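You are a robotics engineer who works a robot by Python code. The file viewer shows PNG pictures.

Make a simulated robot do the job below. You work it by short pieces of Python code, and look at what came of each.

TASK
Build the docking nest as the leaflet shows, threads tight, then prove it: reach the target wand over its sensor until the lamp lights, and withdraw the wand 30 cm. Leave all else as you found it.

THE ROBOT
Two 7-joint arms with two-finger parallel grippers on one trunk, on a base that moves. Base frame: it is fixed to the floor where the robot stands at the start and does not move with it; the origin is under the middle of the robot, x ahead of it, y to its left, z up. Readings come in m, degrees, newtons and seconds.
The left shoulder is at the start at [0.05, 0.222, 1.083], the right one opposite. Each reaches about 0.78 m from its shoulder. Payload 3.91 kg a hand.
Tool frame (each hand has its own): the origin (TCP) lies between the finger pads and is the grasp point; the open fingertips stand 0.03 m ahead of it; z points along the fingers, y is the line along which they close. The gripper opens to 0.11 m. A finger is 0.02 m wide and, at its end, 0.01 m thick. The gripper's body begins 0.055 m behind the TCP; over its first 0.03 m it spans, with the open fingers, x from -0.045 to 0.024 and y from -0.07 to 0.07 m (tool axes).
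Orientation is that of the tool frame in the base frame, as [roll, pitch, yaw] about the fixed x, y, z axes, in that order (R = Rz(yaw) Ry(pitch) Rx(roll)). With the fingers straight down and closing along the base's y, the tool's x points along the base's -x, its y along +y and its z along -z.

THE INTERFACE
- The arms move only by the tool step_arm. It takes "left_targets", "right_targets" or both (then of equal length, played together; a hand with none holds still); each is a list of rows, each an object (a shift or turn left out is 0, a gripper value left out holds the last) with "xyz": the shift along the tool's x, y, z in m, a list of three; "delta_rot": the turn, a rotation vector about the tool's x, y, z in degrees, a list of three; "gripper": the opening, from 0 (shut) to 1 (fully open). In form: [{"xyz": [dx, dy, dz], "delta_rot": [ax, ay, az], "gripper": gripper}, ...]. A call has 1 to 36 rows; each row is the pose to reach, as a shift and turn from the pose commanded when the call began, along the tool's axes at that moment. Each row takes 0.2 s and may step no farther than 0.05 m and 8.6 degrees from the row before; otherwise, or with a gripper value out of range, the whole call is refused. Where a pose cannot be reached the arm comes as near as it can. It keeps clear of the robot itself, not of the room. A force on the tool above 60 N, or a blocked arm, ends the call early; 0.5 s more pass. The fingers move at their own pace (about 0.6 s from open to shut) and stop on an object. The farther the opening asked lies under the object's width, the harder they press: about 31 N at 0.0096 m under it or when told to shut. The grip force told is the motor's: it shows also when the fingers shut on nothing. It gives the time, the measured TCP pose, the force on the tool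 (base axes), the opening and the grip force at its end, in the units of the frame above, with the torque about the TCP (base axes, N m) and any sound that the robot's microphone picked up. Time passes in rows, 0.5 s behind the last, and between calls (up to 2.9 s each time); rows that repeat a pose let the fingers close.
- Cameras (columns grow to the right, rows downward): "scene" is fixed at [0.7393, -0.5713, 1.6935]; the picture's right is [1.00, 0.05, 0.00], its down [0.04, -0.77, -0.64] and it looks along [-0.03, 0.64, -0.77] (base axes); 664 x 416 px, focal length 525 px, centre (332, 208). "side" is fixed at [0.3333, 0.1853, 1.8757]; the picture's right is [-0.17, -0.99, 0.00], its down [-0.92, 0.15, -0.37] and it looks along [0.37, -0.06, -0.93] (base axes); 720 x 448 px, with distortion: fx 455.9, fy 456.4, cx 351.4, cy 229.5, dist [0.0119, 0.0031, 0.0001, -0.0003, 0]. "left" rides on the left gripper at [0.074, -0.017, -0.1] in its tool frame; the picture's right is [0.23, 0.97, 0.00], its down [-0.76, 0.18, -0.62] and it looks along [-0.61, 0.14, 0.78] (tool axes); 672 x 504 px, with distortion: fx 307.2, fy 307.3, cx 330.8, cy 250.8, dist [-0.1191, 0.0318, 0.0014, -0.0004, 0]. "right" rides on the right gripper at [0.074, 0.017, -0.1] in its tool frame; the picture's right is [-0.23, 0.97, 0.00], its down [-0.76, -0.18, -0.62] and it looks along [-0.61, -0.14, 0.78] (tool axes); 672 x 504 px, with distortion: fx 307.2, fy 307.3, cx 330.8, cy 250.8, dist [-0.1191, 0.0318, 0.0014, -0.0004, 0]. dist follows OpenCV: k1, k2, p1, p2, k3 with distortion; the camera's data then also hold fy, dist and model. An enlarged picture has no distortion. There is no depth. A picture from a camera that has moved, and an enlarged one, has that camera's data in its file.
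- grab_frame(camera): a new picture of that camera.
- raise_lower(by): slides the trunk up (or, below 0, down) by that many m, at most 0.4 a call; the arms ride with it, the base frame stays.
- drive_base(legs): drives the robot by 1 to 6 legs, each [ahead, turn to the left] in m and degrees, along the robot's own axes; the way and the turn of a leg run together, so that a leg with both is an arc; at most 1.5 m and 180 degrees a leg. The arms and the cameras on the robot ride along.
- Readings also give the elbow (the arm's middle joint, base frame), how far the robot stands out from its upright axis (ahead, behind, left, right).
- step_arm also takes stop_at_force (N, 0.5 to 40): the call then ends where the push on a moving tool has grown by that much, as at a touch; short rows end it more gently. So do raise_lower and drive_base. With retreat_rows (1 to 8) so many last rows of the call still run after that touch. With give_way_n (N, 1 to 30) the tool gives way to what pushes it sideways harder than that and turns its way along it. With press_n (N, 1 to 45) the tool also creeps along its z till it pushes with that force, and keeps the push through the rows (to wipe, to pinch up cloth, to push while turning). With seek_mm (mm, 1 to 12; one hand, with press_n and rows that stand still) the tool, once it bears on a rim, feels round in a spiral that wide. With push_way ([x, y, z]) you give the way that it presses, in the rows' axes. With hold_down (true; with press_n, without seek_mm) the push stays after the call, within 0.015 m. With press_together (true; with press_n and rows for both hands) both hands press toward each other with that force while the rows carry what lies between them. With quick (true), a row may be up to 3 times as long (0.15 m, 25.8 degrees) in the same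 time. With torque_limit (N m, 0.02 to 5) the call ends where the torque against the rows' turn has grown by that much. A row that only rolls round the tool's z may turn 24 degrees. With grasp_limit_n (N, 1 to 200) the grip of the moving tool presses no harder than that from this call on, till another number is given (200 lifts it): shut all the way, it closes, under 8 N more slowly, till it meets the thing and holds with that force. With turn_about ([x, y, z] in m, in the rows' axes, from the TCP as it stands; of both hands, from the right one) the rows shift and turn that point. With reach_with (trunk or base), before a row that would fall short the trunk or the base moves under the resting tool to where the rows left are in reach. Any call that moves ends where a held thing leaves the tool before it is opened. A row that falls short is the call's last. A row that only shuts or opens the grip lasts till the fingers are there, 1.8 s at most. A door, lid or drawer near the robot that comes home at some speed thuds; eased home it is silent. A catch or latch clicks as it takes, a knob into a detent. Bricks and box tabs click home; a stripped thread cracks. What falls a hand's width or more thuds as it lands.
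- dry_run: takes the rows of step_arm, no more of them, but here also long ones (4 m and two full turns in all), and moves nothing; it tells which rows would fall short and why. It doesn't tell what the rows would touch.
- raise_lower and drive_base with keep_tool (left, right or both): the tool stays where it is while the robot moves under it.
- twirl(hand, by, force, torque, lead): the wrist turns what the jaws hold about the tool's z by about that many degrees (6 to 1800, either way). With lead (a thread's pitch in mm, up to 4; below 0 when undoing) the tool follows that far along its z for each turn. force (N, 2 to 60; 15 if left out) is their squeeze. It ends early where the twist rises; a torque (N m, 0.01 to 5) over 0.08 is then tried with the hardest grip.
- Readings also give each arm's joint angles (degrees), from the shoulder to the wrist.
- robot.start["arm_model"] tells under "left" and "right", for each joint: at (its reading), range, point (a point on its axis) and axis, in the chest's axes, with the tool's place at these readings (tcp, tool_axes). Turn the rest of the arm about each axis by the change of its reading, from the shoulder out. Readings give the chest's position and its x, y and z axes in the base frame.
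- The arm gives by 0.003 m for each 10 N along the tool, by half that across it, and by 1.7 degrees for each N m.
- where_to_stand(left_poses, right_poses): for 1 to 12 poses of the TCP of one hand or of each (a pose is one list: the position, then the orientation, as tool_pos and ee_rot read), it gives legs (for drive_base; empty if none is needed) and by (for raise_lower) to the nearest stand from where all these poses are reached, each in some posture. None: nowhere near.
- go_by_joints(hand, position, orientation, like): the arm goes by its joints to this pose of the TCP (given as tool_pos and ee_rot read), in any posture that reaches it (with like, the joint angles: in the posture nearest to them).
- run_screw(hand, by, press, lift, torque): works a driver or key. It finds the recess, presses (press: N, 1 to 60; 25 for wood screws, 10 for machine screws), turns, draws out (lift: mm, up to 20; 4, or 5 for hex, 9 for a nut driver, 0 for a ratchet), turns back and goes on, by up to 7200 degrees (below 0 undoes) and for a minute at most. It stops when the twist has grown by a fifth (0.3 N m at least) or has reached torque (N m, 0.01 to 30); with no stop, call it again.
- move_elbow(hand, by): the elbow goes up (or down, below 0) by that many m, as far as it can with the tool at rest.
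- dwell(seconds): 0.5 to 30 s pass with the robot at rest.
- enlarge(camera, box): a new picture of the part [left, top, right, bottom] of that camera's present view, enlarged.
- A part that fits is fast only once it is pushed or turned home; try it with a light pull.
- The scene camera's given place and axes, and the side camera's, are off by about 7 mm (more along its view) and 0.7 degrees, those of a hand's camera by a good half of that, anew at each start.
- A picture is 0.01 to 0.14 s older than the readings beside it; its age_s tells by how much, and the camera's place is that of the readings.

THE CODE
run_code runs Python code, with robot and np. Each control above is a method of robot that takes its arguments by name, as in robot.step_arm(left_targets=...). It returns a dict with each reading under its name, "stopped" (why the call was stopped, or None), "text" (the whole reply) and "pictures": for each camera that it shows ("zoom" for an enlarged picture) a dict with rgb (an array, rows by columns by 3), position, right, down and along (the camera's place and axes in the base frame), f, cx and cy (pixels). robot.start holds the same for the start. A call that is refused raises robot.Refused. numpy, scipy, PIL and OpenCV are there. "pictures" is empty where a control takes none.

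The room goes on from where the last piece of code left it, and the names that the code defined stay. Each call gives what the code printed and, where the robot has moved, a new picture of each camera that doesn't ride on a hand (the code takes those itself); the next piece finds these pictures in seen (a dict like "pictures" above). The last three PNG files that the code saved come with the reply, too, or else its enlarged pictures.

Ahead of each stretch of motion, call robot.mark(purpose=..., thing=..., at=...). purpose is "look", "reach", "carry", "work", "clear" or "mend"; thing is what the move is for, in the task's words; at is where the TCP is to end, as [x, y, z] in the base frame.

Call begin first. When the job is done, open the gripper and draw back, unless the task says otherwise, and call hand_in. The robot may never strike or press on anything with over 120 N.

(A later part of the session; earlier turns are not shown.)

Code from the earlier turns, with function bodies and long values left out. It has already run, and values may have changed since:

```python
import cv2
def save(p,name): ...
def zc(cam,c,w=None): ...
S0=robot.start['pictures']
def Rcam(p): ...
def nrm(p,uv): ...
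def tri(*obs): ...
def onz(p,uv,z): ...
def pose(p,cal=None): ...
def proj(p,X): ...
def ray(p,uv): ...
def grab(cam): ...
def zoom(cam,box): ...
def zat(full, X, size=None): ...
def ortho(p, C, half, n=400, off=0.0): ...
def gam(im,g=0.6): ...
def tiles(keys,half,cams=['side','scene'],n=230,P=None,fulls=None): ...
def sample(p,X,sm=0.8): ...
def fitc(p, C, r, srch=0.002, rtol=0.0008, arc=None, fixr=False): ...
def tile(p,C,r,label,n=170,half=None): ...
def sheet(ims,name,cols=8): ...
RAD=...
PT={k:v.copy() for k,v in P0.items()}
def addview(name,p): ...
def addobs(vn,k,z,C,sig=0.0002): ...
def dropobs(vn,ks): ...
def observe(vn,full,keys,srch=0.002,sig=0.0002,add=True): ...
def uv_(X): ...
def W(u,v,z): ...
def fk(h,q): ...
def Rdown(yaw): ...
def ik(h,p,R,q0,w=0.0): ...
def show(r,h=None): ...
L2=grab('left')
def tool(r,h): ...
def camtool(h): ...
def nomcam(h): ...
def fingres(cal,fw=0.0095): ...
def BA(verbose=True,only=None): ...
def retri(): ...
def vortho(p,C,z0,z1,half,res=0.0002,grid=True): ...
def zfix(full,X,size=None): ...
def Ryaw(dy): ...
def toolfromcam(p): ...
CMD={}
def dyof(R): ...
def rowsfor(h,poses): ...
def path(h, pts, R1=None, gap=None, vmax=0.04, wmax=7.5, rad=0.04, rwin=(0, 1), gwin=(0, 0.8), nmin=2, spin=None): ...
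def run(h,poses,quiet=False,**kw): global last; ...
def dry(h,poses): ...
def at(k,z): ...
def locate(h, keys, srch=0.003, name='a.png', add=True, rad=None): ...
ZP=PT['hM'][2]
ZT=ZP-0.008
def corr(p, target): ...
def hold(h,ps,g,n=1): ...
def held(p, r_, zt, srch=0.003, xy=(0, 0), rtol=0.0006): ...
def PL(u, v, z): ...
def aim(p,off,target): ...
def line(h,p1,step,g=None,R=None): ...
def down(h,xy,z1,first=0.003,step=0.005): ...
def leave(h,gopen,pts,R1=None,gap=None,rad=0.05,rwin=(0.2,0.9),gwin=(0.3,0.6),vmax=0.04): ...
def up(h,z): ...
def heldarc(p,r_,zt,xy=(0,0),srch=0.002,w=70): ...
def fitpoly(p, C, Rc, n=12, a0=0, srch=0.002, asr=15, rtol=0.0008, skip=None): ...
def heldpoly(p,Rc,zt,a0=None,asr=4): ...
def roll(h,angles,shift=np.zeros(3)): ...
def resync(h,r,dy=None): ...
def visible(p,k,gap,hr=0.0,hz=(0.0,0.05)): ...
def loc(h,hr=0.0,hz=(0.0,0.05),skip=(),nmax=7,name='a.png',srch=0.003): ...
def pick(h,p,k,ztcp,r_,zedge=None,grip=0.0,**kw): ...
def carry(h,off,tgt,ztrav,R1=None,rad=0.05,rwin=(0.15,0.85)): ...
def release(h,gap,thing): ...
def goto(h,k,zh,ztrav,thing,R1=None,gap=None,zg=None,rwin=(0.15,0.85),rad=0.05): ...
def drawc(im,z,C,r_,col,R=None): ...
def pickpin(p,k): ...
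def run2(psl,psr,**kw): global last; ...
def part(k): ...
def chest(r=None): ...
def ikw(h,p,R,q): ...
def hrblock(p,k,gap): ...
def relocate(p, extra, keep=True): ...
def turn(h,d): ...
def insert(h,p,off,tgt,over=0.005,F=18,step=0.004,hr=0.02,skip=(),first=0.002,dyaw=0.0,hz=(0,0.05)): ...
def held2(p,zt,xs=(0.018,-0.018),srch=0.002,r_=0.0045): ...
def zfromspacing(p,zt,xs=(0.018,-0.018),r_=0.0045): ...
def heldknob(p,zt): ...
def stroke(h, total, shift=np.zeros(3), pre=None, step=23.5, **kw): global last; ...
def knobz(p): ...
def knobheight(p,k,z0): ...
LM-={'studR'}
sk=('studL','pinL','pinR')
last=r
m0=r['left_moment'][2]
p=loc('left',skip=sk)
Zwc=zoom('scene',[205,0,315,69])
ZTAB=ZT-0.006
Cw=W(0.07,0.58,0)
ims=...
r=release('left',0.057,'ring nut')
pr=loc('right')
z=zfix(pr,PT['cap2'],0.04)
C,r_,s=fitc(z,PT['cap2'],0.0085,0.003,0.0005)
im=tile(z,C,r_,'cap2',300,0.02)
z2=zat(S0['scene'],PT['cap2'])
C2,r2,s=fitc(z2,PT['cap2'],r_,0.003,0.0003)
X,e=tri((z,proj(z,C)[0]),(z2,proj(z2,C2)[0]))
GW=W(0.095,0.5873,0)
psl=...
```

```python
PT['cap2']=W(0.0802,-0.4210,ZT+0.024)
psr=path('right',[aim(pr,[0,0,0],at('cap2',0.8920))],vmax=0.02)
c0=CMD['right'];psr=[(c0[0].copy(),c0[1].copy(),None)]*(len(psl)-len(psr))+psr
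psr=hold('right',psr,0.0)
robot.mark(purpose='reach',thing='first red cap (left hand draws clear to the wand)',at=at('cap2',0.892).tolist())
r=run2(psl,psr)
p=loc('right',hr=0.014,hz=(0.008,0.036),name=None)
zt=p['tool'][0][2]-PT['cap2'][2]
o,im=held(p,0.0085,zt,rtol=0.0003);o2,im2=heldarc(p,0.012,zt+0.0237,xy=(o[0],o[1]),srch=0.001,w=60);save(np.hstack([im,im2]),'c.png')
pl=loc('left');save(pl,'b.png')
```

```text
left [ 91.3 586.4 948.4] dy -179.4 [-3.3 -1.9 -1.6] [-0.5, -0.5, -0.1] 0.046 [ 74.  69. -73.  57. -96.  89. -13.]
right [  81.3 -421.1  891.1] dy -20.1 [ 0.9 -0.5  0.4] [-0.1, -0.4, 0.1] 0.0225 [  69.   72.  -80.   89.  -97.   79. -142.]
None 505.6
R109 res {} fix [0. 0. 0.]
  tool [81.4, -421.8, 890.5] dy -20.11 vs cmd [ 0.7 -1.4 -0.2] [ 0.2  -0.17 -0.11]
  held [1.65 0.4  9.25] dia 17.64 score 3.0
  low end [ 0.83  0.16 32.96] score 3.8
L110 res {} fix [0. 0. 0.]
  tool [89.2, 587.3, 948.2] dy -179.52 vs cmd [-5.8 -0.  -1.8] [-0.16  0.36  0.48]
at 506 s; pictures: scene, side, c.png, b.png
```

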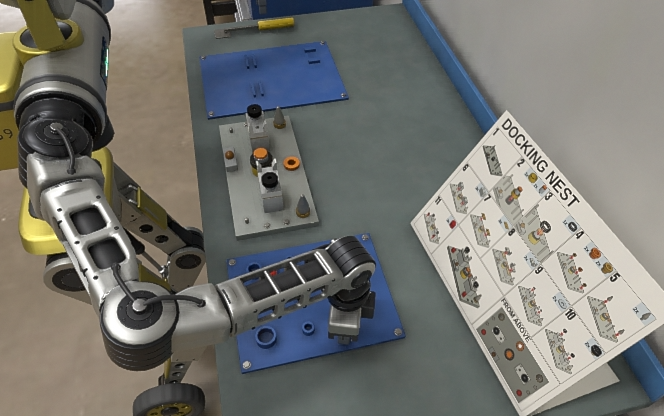

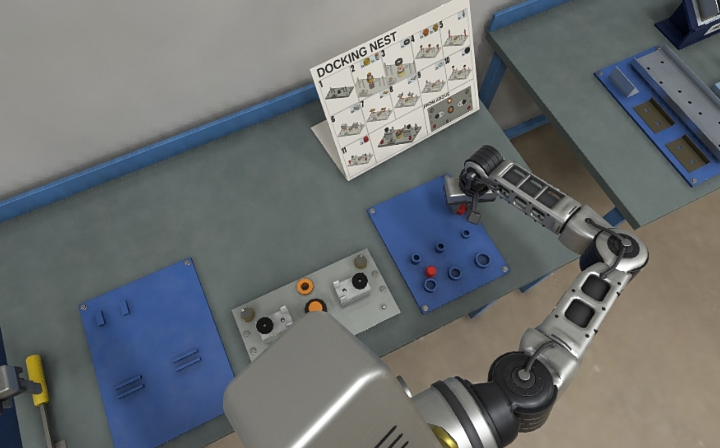

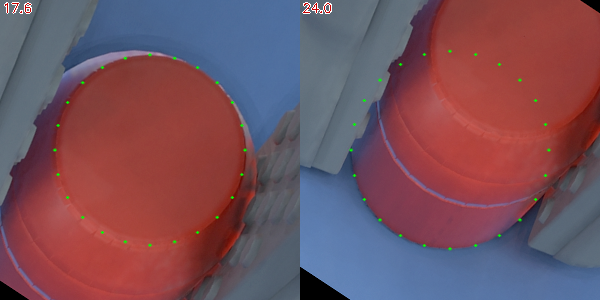

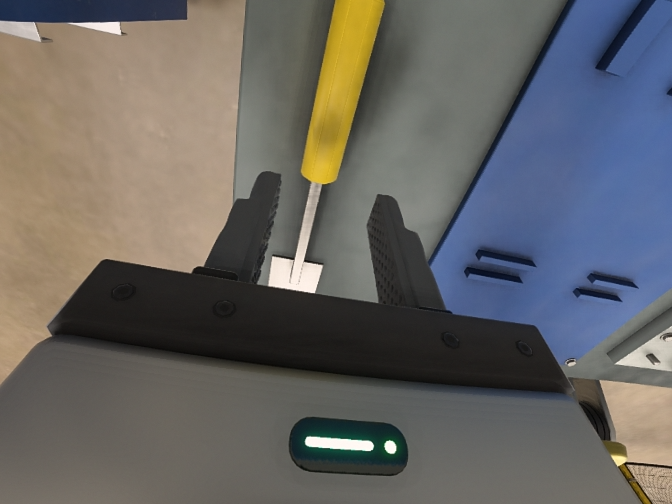

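```python
PT['pegR']=W(-0.0529,-0.1398,ZP+0.012);PT['pegL']=W(-0.0529,0.1398,ZP+0.012);LM-={'studL','studR','pinL','pinR'}
off=np.array([0.0011,0.0001,zt+0.024])
R1=Ryaw(-151);T=at('pegR',ZP+0.012+0.005)-R1@off
ps=path('right',[up('right',0.965),[T[0],T[1],0.965],T],R1,rad=0.04,rwin=(0.05,0.85),wmax=8.3)
tx=robot.dry_run(right_targets=rowsfor('right',ps))['text'];print(len(ps),tx)
if 'every row' in tx:
    robot.mark(purpose='carry',thing='first red cap onto the right peg',at=at('pegR',ZP+0.0335).tolist())
    r=run('right',ps)
    p=loc('right',hr=0.014,hz=(0.008,0.036),skip=('pegR',));save(p,'b.png')
    o,im=held(p,0.0084,zt,rtol=0.0001,xy=(0.001,0));o2,im2=heldarc(p,0.012,zt+0.0237,xy=(0.001,0),srch=0.001,w=60);save(np.hstack([im,im2]),'c.png')
    t,R=p['tool'];print('bottom',uv_(t+R@off).round(2),uv_(PT['pegR']).round(2))
```

```text
23 every row is in reach
t510.7 right at [ -52.8 -142.   915.4] dy -151.0 err [ 1.1 -1.7 -0.1] [ 0.4 -0.4  0. ] F [-0.4, -0.1, -0.6] M [-0.01, 0.06, 0.0] gap 0.0225 30.6 q [  67   49  -82  134 -108   93   54] chest 1.1747
  >> None | right joints allow a turn about the tool's z of: [120.0, -230.0]
R111 res {'tP3': 0.17, 'tP4': 0.14} fix [-0.3  1.3 -0.2]
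  tool [-53.4, -140.9, 916.1] dy -150.86 vs cmd [ 0.5 -0.7  0.5] [ 0.3  -0.33  0.14]
  held [1.42 0.66 9.26] dia 16.99 score 3.2
  low end [ 0.78  0.13 32.96] score 3.5
bottom [ -52.12 -140.36  882.83] [ -52.9  -139.8   877.28]
at 511 s; pictures: scene, side, a.png, b.png, c.png
```

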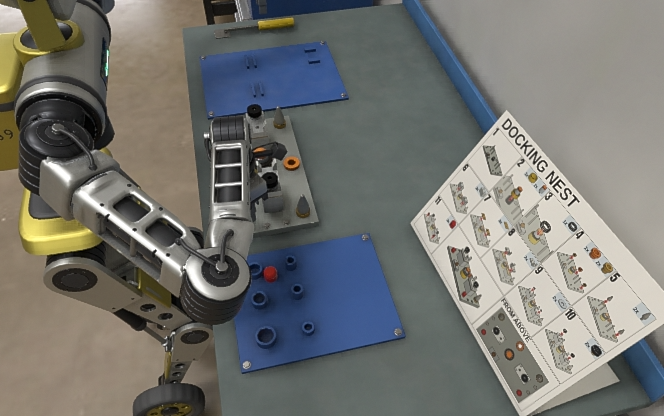

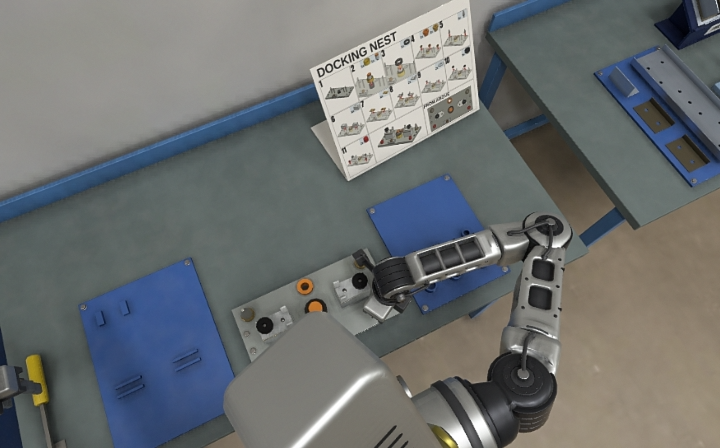

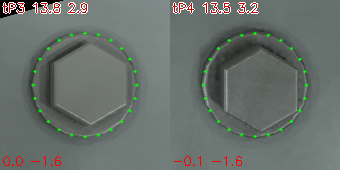

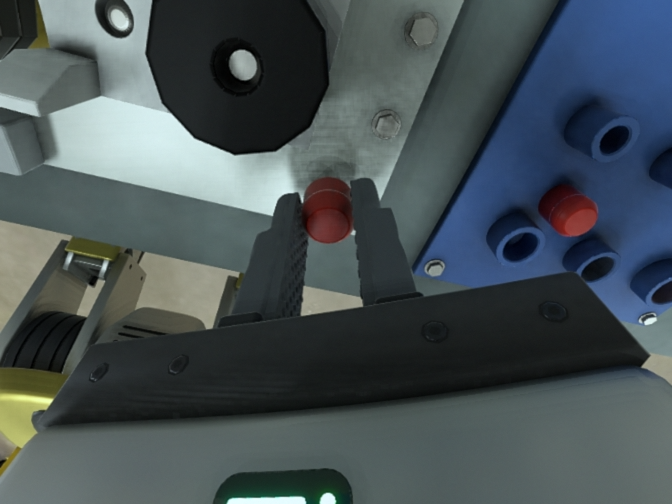

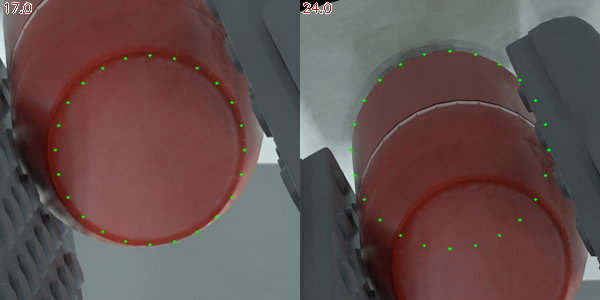

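```python
r,p=insert('right',p,off,at('pegR',ZP),over=0.006,F=18,hr=0.014,hz=(0.008,0.036),step=0.003,first=0.003,skip=('pegR',))
o2,im=held(p,0.0084,zt,rtol=0.0001,xy=(0.001,0));save(im,'c.png');save(p,'b.png')
```

```text
t512.5 right at [ -54.  -141.5  900.1] dy -150.9 err [ 0.7 -1.8  8.1] [ 0.4 -0.5  0.1] F [2.5, -2.9, 16.8] M [-0.06, 0.06, -0.02] gap 0.0225 30.8 q [  66   49  -85  133 -111   91   54] chest 1.175
  >> None | right joints allow a turn about the tool's z of: [120.0, -230.0] | heard: snap
R112 res {'tP3': 0.17, 'tP4': 0.09} fix [0.3 0.2 0.1]
  tool [-53.8, -140.1, 899.0] dy -150.91 vs cmd [ 0.9 -0.4  7. ] [ 0.36 -0.53  0.09]
  end at [ -52.42 -139.55  865.79] want [ -52.9  -139.8   865.28]
  held [1.49 0.17 9.26] dia 17.15 score 3.6
at 513 s; pictures: scene, side, a.png, c.png, b.png
```

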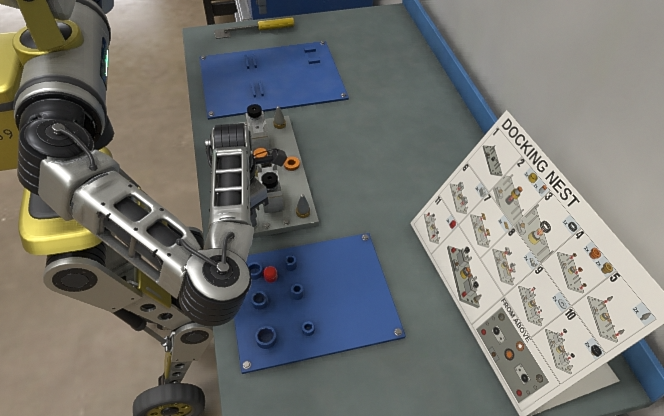

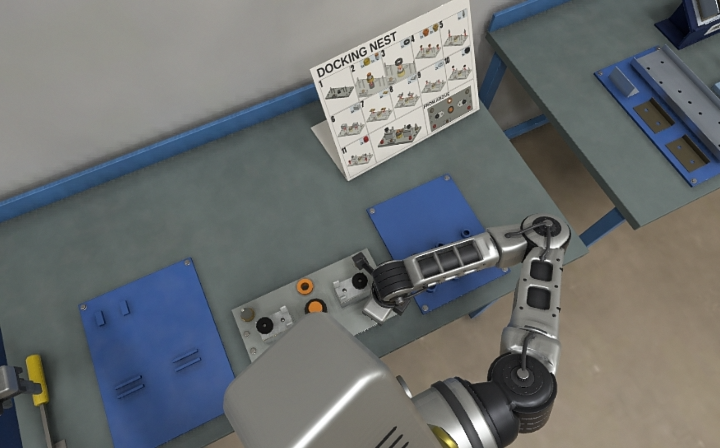

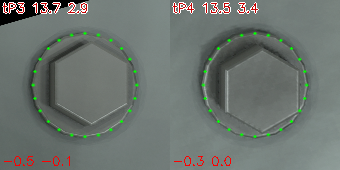

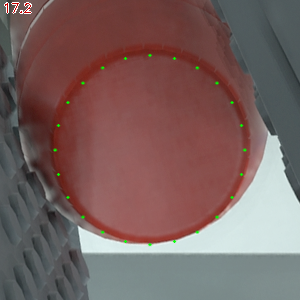

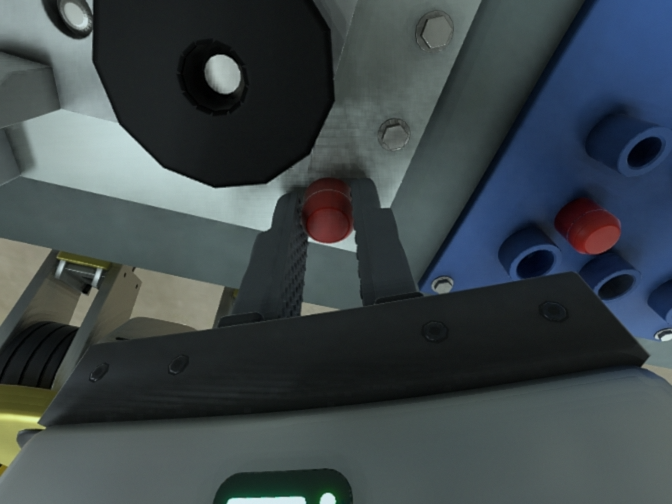

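```python
z=zfix(p,PT['cap1'],0.04);C,r_,s=fitc(z,at('cap1',ZT+0.024),0.0087,0.003,0.0005);print('cap1',uv_(C).round(2),r_);PT['cap1']=C
r=release('right',0.034,'first red cap')
LM.discard('pegR')
r=goto('right','cap1',0.935,0.975,'second red cap',Ryaw(-207),zg=0.892,rad=0.035,rwin=(0.2,0.9))
p=loc('right');save(p,'b.png')
z=zfix(p,PT['cap1'],0.04);C,r_,s=fitc(z,PT['cap1'],0.0088,0.003,0.0005);print('cap1',uv_(C).round(2),r_);save(tile(z,C,r_,'cap1',400,0.05),'c.png')
```

```text
cap1 [ -26.41 -274.28  881.28] 0.008615384794862013
t513.5 right at [ -54.1 -141.5  900.1] dy -150.9 err [ 0.6 -1.8  8.1] [ 0.3 -0.3  0.1] F [0.6, -0.7, 0.0] M [0.01, 0.02, 0.0] gap 0.0337 0.1 q [  66   49  -85  133 -110   91   54] chest 1.1747
  >> None | right joints allow a turn about the tool's z of: [120.0, -230.0]
t516.5 right at [ -26.2 -274.6  934.1] dy 152.9 err [ 0.2 -0.4 -0.9] [ 0.   0.1 -0.1] F [1.0, -0.3, -0.2] M [-0.04, 0.02, 0.04] gap 0.0337 0.0 q [  65   75  -73  129 -100   88   81] chest 1.1748
  >> None | right joints allow a turn about the tool's z of: [90.0, -250.0]
R113 res {'tR4': 0.18, 'tP3': 0.44, 'tP4': 0.11, 'tR3': 0.13} fix [-0.4  1.5  0.4]
  tool [-26.3, -273.4, 935.3] dy 152.96 vs cmd [0.1 0.9 0.3] [-0.03 -0.   -0.04]
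cap1 [ -26.29 -275.85  881.28] 0.00838165279584464
at 517 s; pictures: scene, side, a.png, b.png, c.png
```

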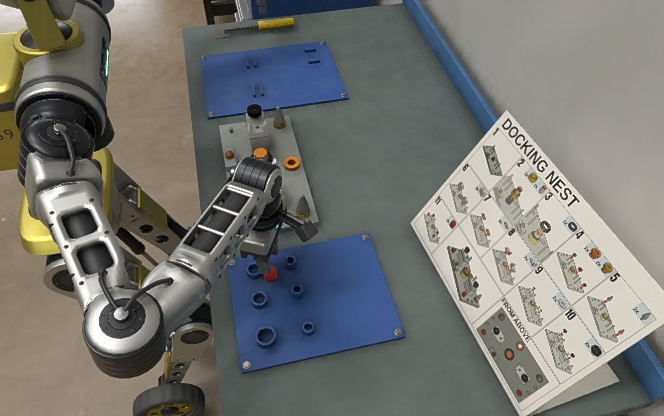

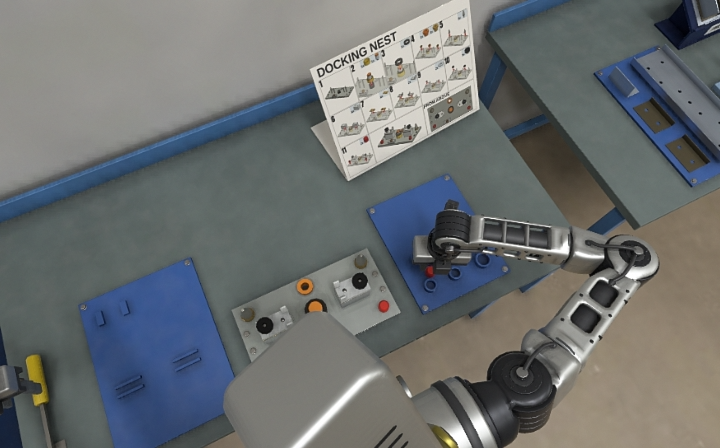

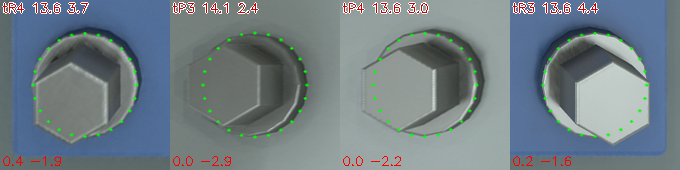

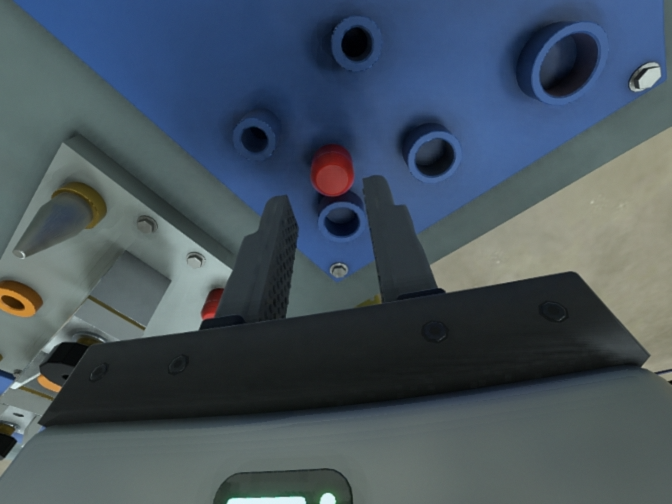

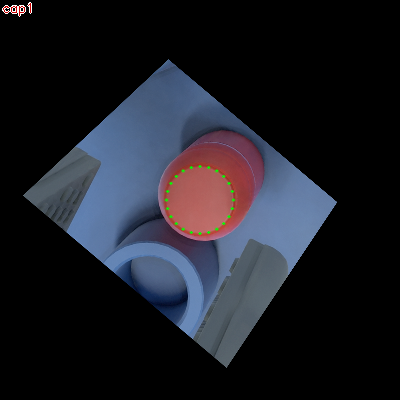

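```python
PT['cap1']=W(-0.0263,-0.2756,ZT+0.024)
r=run('right',hold('right',path('right',[aim(p,[0,0,0],at('cap1',0.8915))],vmax=0.02),0.0))
p=loc('right',hr=0.014,hz=(0.008,0.036),name=None)
zt=p['tool'][0][2]-PT['cap1'][2]
o,im=held(p,0.0084,zt,rtol=0.0002);o2,im2=heldarc(p,0.012,zt+0.0237,xy=(o[0],0),srch=0.001,w=60);save(np.hstack([im,im2]),'c.png')
off=np.array([(o[0]+o2[0])/2,0.0001,zt+0.024])
R1=Ryaw(-207);T=at('pegL',ZP+0.012+0.005)-R1@off
ps=path('right',[up('right',1.015),[T[0],T[1],1.015],T],R1,rad=0.045)
tx=robot.dry_run(right_targets=rowsfor('right',ps))['text'];print(len(ps),tx)
if 'every row' in tx and abs(o[0])<0.002 and r['right_finger_gap']>0.02:
    robot.mark(purpose='carry',thing='second red cap onto the left peg',at=at('pegL',ZP+0.034).tolist())
    r=run('right',ps)
    p=loc('right',hr=0.014,hz=(0.008,0.036),skip=('pegL',));save(p,'b.png')
    t,R=p['tool'];print('bottom',uv_(t+R@off).round(2),uv_(PT['pegL']).round(2))
```

```text
t518.2 right at [ -27.1 -277.9  891.7] dy 152.9 err [-0.8 -1.4  0.5] [-0.1  0.1 -0.1] F [-0.5, -0.7, -0.2] M [0.0, -0.03, -0.03] gap 0.0233 30.9 q [  59   74  -77  127 -106   82   80] chest 1.1747
  >> None | right joints allow a turn about the tool's z of: [90.0, -250.0]
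R114 res {'tP3': 0.32, 'tP4': 0.5} fix [0.4 0.6 0.5]
  tool [-26.5, -277.4, 892.2] dy 153.01 vs cmd [-0.1 -0.9  1. ] [-0.05 -0.02  0.01]
  held [-1.56  0.16 10.93] dia 17.67 score 3.0
  low end [-1.71 -0.11 34.63] score 4.1
18 every row is in reach
t522.2 right at [-50.4 138.8 918.2] dy 153.0 err [ 0.9 -0.4  1. ] [ 0.  -0.3  0. ] F [-0.2, 0.1, -1.0] M [0.01, 0.0, 0.02] gap 0.0233 31.2 q [  78   -9  -93   91 -102   90  128] chest 1.1756
  >> None | right joints allow a turn about the tool's z of: [50.0, -300.0]
R115 res {'tP2': 0.85, 'tP1': 3.7} fix [-1.   0.  -0.4]
  tool [-50.8, 139.2, 917.7] dy 153.00 vs cmd [0.6 0.  0.5] [ 0.08 -0.19  0.  ]
bottom [-52.19 139.82 882.79] [-52.9  139.8  877.28]
at 522 s; pictures: scene, side, c.png, a.png, b.png
```

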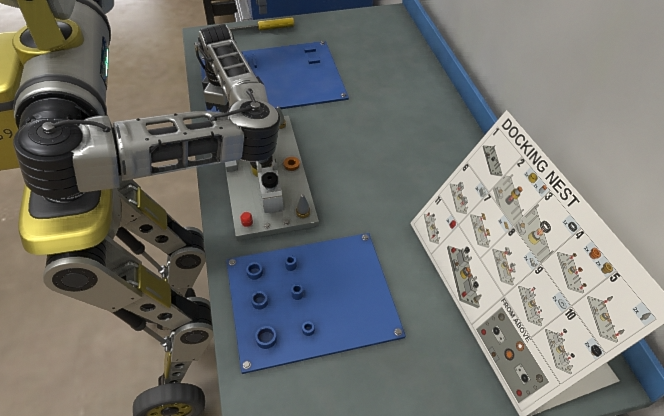

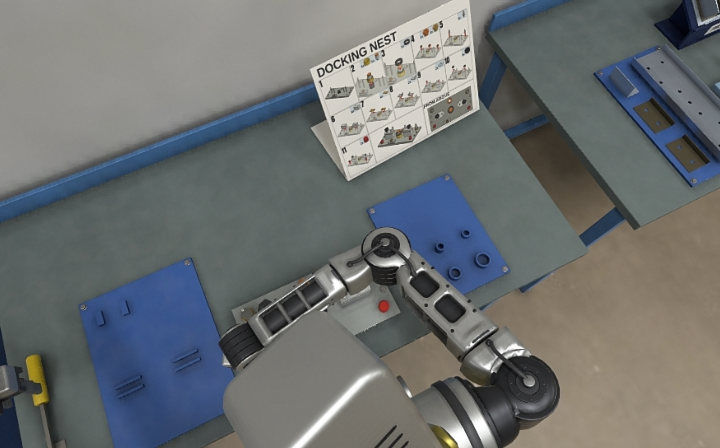

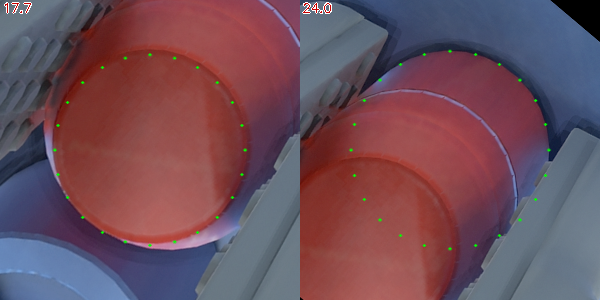

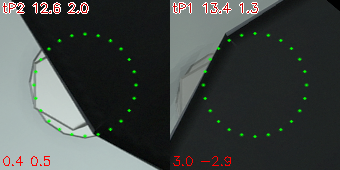

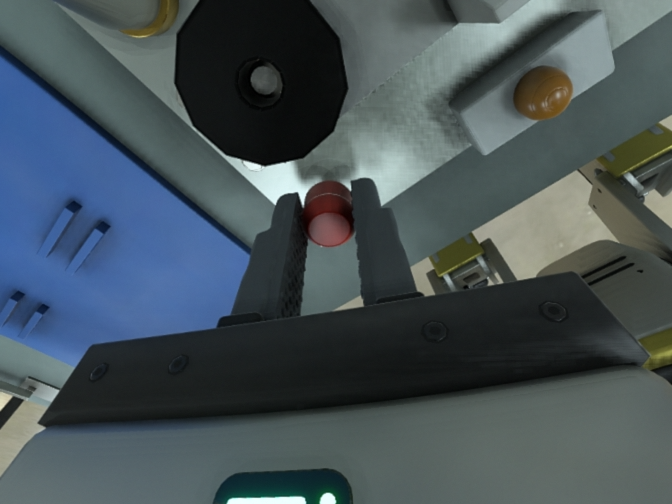

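```python
LM-={'tP1','tP2'};LM|={'studL'};RAD['studL']=0.00265
p=loc('right',hr=0.014,hz=(0.008,0.036),skip=('pegL',))
t,R=p['tool'];print('bottom',uv_(t+R@off).round(2),uv_(PT['pegL']).round(2))
im=tile(zfix(p,PT['studL'],0.015),PT['studL'],0.00265,'stud',300,0.006);save(im,'c.png')
if np.linalg.norm((t+R@off-PT['pegL'])[:2])<0.002:
    r,p=insert('right',p,off,at('pegL',ZP),over=0.006,F=18,hr=0.014,hz=(0.008,0.036),step=0.003,first=0.003,skip=('pegL',))
    save(p,'b.png')
```

```text
R116 res {'studL': 0.02} fix [ 0.1 -0.2 -0.1]
  tool [-49.8, 138.6, 918.0] dy 152.99 vs cmd [ 1.6 -0.5  0.8] [ 0.08 -0.2  -0.01]
bottom [-51.14 139.27 883.1 ] [-52.9  139.8  877.28]
t524.0 right at [-52.4 137.8 898.5] dy 152.9 err [ 0.8 -1.9  5.1] [-0.  -0.2 -0.1] F [0.5, -2.7, 10.2] M [-0.11, 0.06, -0.04] gap 0.0233 31.4 q [  76   -9  -95   90 -104   88  127] chest 1.1759
  >> None | right joints allow a turn about the tool's z of: [60.0, -300.0] | heard: snap
R117 res {'studL': 0.02} fix [0.1 0.3 0.1]
  tool [-51.9, 139.4, 898.9] dy 152.98 vs cmd [ 1.3 -0.3  5.5] [ 0.01 -0.13 -0.02]
  end at [-53.33 140.04 864.  ] want [-52.9  139.8  865.28]
at 524 s; pictures: scene, side, c.png, a.png, b.png
```

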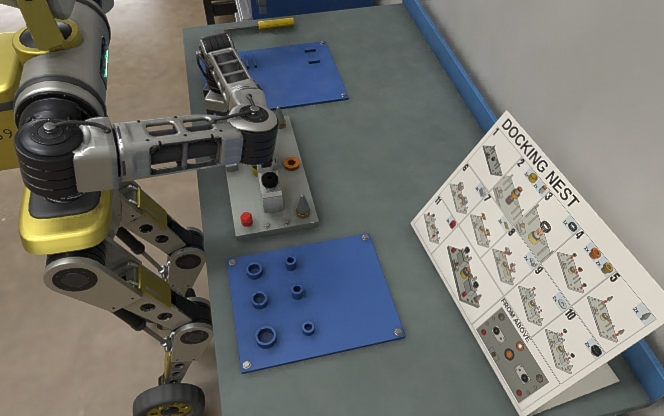

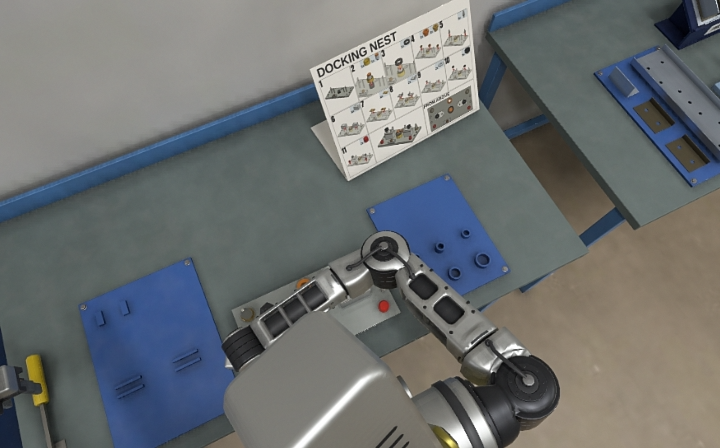

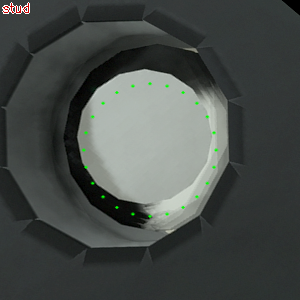

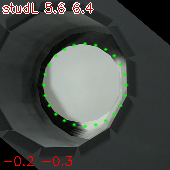

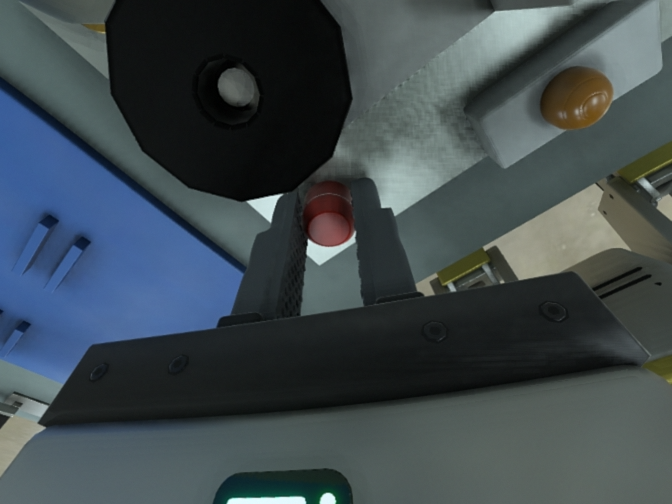

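```python
r=release('right',0.036,'second red cap')
pl=grab('left');pl['tool']=toolfromcam(pl);t,R=pl['tool'];print(uv_(t),dyof(R),uv_(np.array(r['left_tool_pos'])),r['left_ee_rot'])
za=zat(pl,W(0.10,0.587,ZTAB+0.02),0.12);zb=zat(pl,W(-0.02,0.587,ZTAB+0.005),0.08)
def grid(im,C,half,n):
    im=im.copy();c=uv_(np.array(C))
    for u in range(-200,300,10):
        y=int(round((n-1)/2-(u-c[0])/1000/half*n/2))
        if 0<=y<n:cv2.line(im,(0,y),(12,y),(255,0,0),1);cv2.putText(im,str(u),(14,y+4),cv2.FONT_HERSHEY_SIMPLEX,0.35,(255,0,0),1)
    for v in range(-700,700,10):
        x=int(round((n-1)/2-(v-c[1])/1000/half*n/2))
        if 0<=x<n:cv2.line(im,(x,0),(x,12),(255,0,0),1);cv2.putText(im,str(v),(x-10,24),cv2.FONT_HERSHEY_SIMPLEX,0.35,(255,0,0),1)
    return im
A=W(0.11,0.587,ZTAB+0.02);B=W(-0.02,0.587,ZTAB+0.003)
save(np.hstack([grid(ortho(za,A,0.05,500),A,0.05,500),grid(ortho(zb,B,0.05,500),B,0.05,500)]),'a.png')
save(zoom('scene',[205,0,315,69]),'b.png')
```

```text
t525.0 right at [-52.5 137.8 898.4] dy 152.9 err [ 0.7 -1.9  5. ] [-0.  -0.2 -0.1] F [0.0, 0.0, 0.9] M [-0.02, 0.02, -0.03] gap 0.036 0.0 q [  76   -9  -95   90 -104   88  128] chest 1.1756
  >> None | right joints allow a turn about the tool's z of: [60.0, -300.0]
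[ 89.17962706 587.36948011 948.40293993] -179.51330395528134 [ 90.01302525 587.40309753 948.7       ] [179.8, 0.3, 16.7]
at 525 s; pictures: scene, side, a.png, b.png
```

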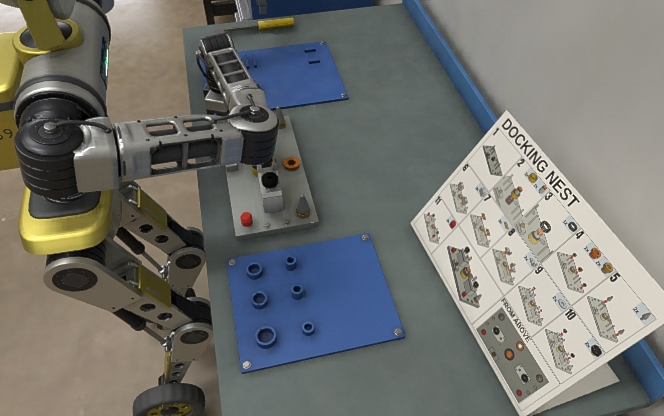

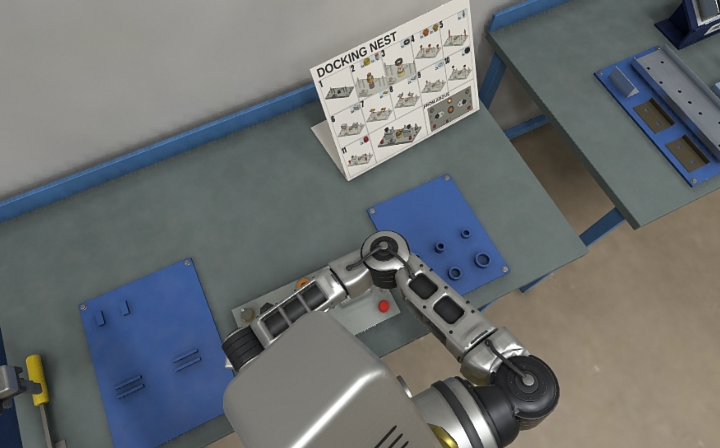

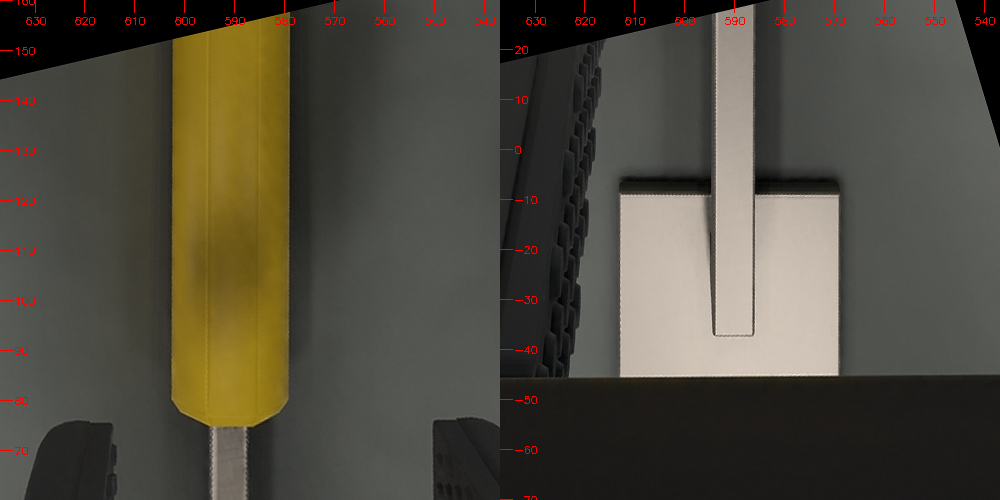

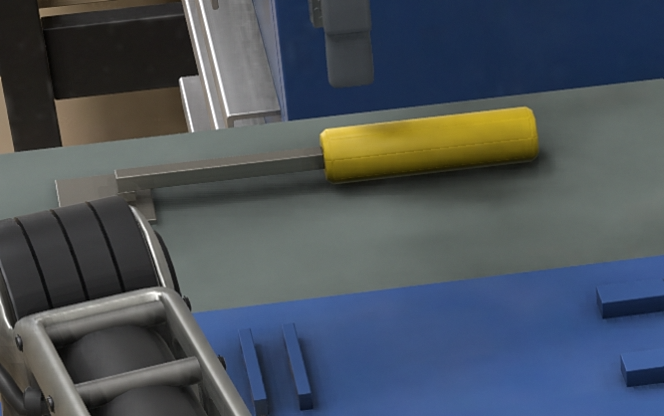

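```python
X1=W(-0.0090,0.5691,ZTAB+0.003)
X,e=tri((zb,proj(zb,X1)[0]),(Zwc,(156.5,221)));print('plate corner',uv_(X),e)
X2,e=tri((zb,proj(zb,X1)[0]),(L2,proj(L2,W(-0.009,0.580-(1008-840-140)*0.0005,ZTAB+0.003))[0]));print(uv_(X2),e)
for uv in [(62,232),(63,235.5),(55,180)]:print(uv,uv_(onz(Zwc,uv,X[2])).round(1))
save(gam(zoom('scene',[205,22,245,47])['rgb'],0.8),'a.png')
save(gam(zoom('scene',[250,12,300,43])['rgb'],0.8),'b.png')
for n,uv in [('tray edge top',(400,283)),('tray edge',(400,286))]:print(n,uv_(onz(Zwc,uv,ZT)).round(1))
```

```text
plate corner [ -9.11544091 568.36806511 852.21505715] [np.float64(0.0013771353240490437), np.float64(0.0013771353240491012)]
[ -9.13292778 567.98986507 853.00458645] [np.float64(0.0012201408517109455), np.float64(0.0012201408517109086)]
(62, 232) [-53.4 566.8 852.2]
(63, 235.5) [-53.2 563.7 852.2]
(55, 180) [-52.4 613.1 852.2]
tray edge top [ 97.  481.7 857.3]
tray edge [ 96.6 479.3 857.3]
at 525 s; pictures: a.png, b.png
```

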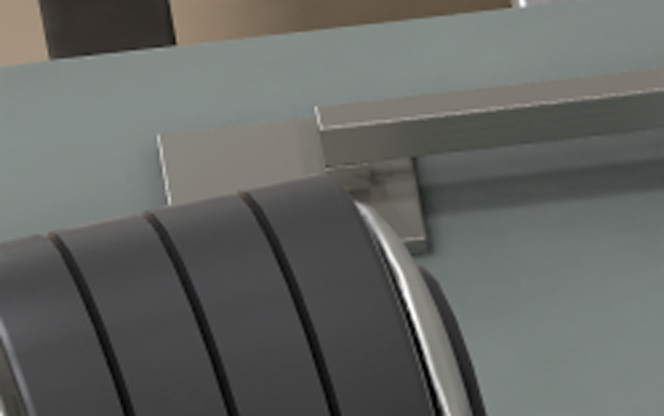

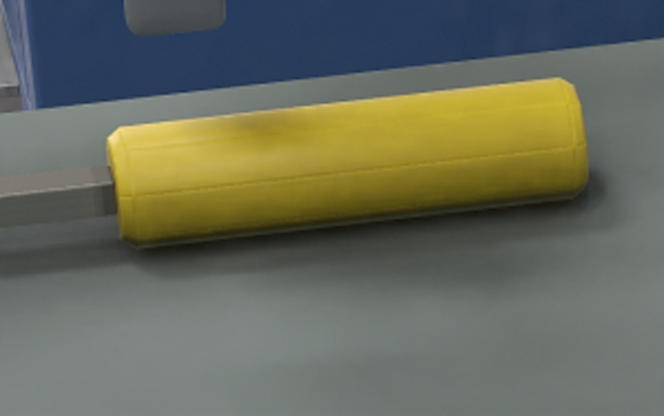

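```python
ZTAB=0.8507
CMD['left'][0]=W(0.0896,0.5874,0.9485);CMD['left'][1]=Ryaw(180.5)
PK=W(0.02,-0.40,0.985)
psr=path('right',[up('right',1.015),[PK[0],PK[1],1.015],PK],rad=0.045)
GW=W(0.096,0.5908,0.885)
psl=path('left',[[GW[0],GW[1],0.93],GW],Ryaw(180),vmax=0.02,rad=0.02)
c0=CMD['left'];psl=[(c0[0].copy(),c0[1].copy(),None)]*(len(psr)-len(psl))+psl
psl=hold('left',psl,0.0)
print(robot.dry_run(left_targets=rowsfor('left',psl[:-1]),right_targets=rowsfor('right',psr))['text'])
robot.mark(purpose='reach',thing='target wand (right hand draws clear)',at=GW.tolist())
r=run2(psl,psr);print(r['left_gripper_force'],r['left_moment'])
pl=grab('left');save(pl,'b.png')
Zn=zoom('scene',[205,95,335,240]);save(Zn,'a.png')
lamp0=zoom('scene',[215,143,247,163]);save(lamp0,'c.png')
```

```text
every row is in reach
left [ 95.5 590.3 884.3] dy 179.9 [-0.3 -0.6 -0.7] [-1.0, -0.3, -0.1] 0.0234 [ 67.  65. -74.  49. -94.  80. -16.]
right [  20.  -402.6  985.7] dy 152.9 [ 0.7 -2.5  0.7] [0.4, -0.1, 0.6] 0.036 [ 74.  84. -72. 109. -91.  92.  53.]
None 530.2
30.9 [0.04, -0.01, 0.01]
at 530 s; pictures: scene, side, b.png, a.png, c.png
```

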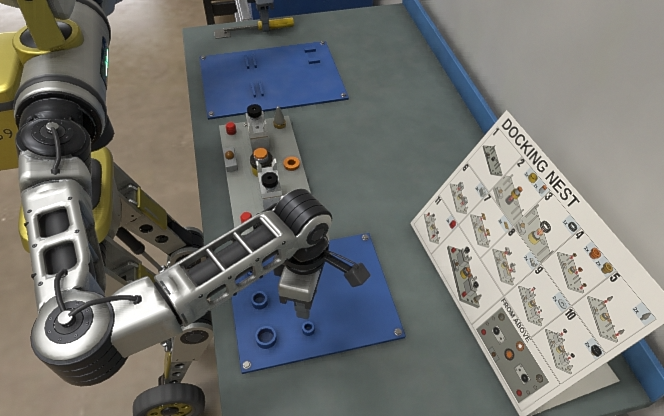

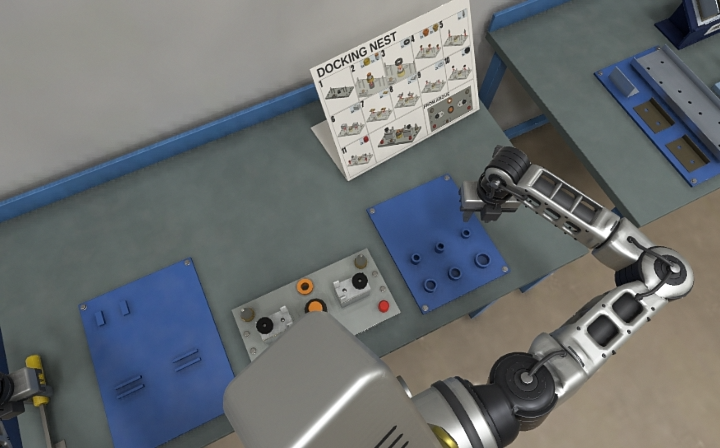

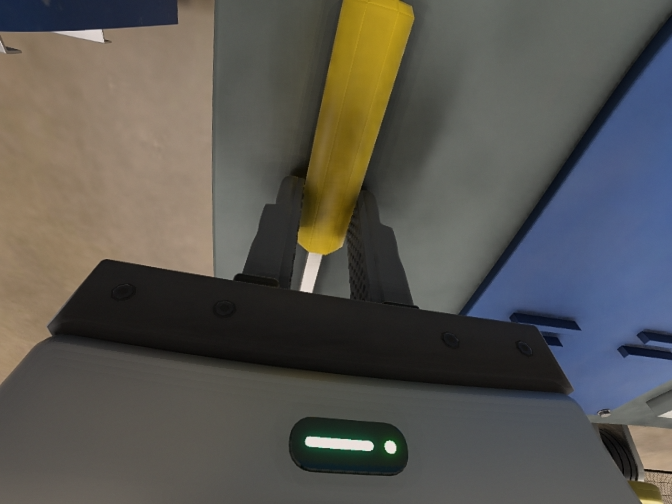

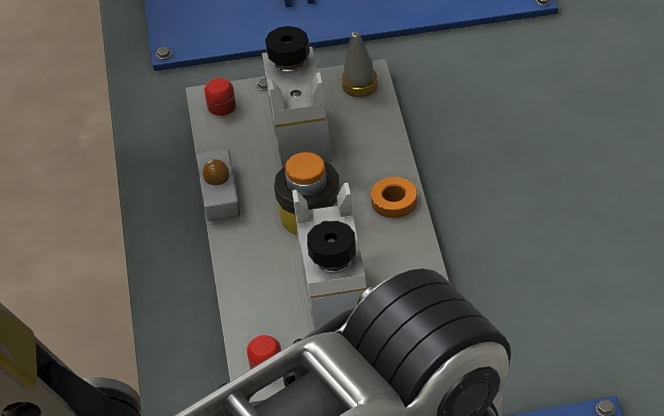

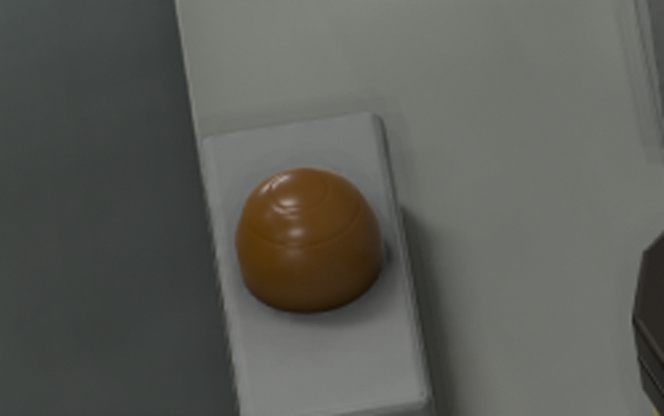

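```python
offW=np.array([-0.127,0,0.0338]);SENS=at('boss',0.9198)
TW=SENS-CMD['left'][1]@offW
robot.mark(purpose='carry',thing='target wand over the sensor',at=(TW+[0,0,0.006]).tolist())
Mid=W(0.11,0.36,1.015)
r=run('left',path('left',[up('left',1.015),Mid],rad=0.07))
pl=grab('left');t,R=toolfromcam(pl)
def wandcheck(name):
    t,R=tool(last,'left');z=zat(S0['scene'],t+R@np.array([-0.05,0,0.025]),0.2);im=z['rgb'].copy()
    for sx in(-1,1):
        for sy in(-1,1):
            uv=proj(z,t+R@(offW+[sx*0.0225,sy*0.0225,-0.002]))[0];cv2.circle(im,(int(round(uv[0])),int(round(uv[1]))),2,(0,255,0),-1)
    save(im,name)
wandcheck('a.png');save(pl,'b.png')
```

```text
t532.8 left at [ 111.4  359.6 1014.9] dy 179.9 err [ 1.4 -0.4 -0.1] [-0.2  0.4 -0.1] F [-0.6, 0.0, -0.9] M [0.0, 0.04, 0.0] gap 0.0234 31.1 q [ 79  61 -70  92 -95 101  29] chest 1.1803
  >> None | left joints allow a turn about the tool's z of: [200.0, -140.0]
at 533 s; pictures: scene, side, a.png, b.png
```

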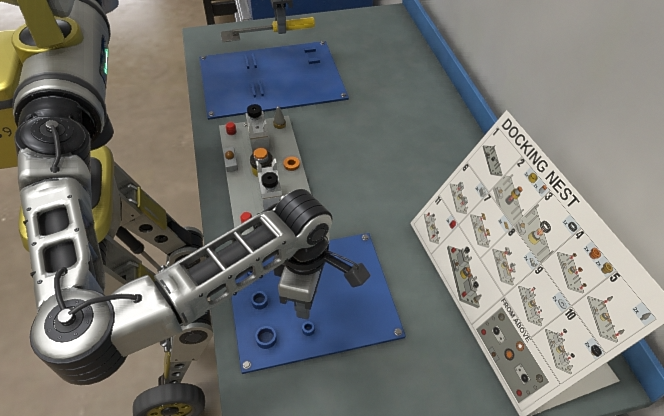

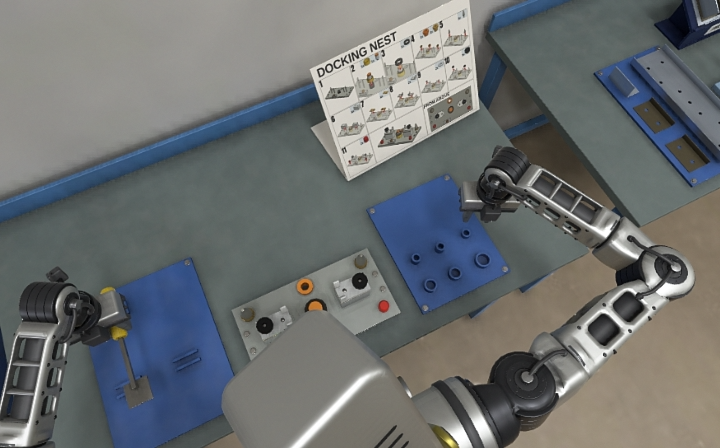

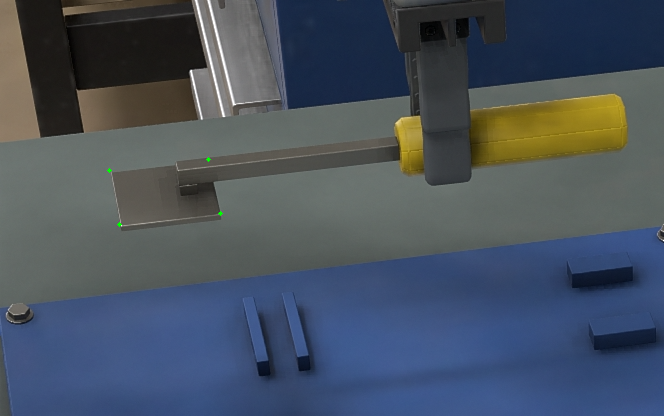

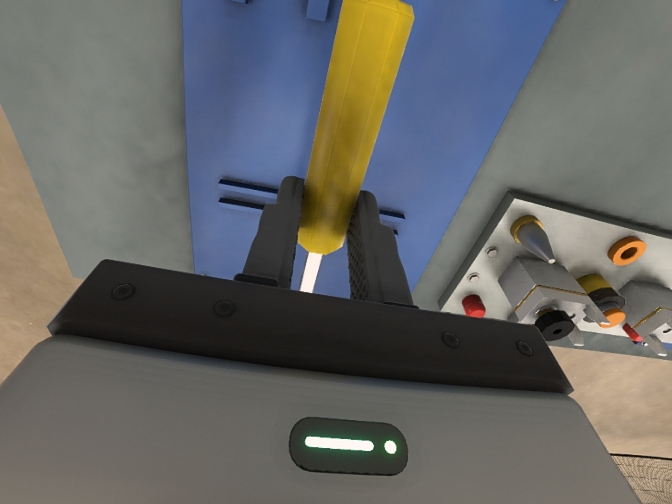

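```python
r=run('left',path('left',[[TW[0]-0.001,TW[1],1.015],TW+[-0.001,0,0.006]],rad=0.025))
wandcheck('a.png')
lamp1=zoom('scene',[215,143,247,163]);save(np.hstack([lamp0['rgb'],lamp1['rgb']]),'c.png')
print(lamp0['rgb'][230:290,270:350].mean((0,1)),lamp1['rgb'][230:290,270:350].mean((0,1)))
```

```text
t535.7 left at [127.2  -0.5 961.3] dy 179.9 err [ 1.2 -0.8  1.7] [-0.3  0.3 -0.1] F [0.8, 0.4, -1.5] M [0.0, 0.0, -0.05] gap 0.0234 31.1 q [  79    8  -80   75 -103   96   65] chest 1.1803
  >> None | left joints allow a turn about the tool's z of: [230.0, -110.0]
[76.98729167 52.42395833 24.11458333] [254.73979167 254.72291667 226.10854167]
at 536 s; pictures: scene, side, a.png, c.png
```

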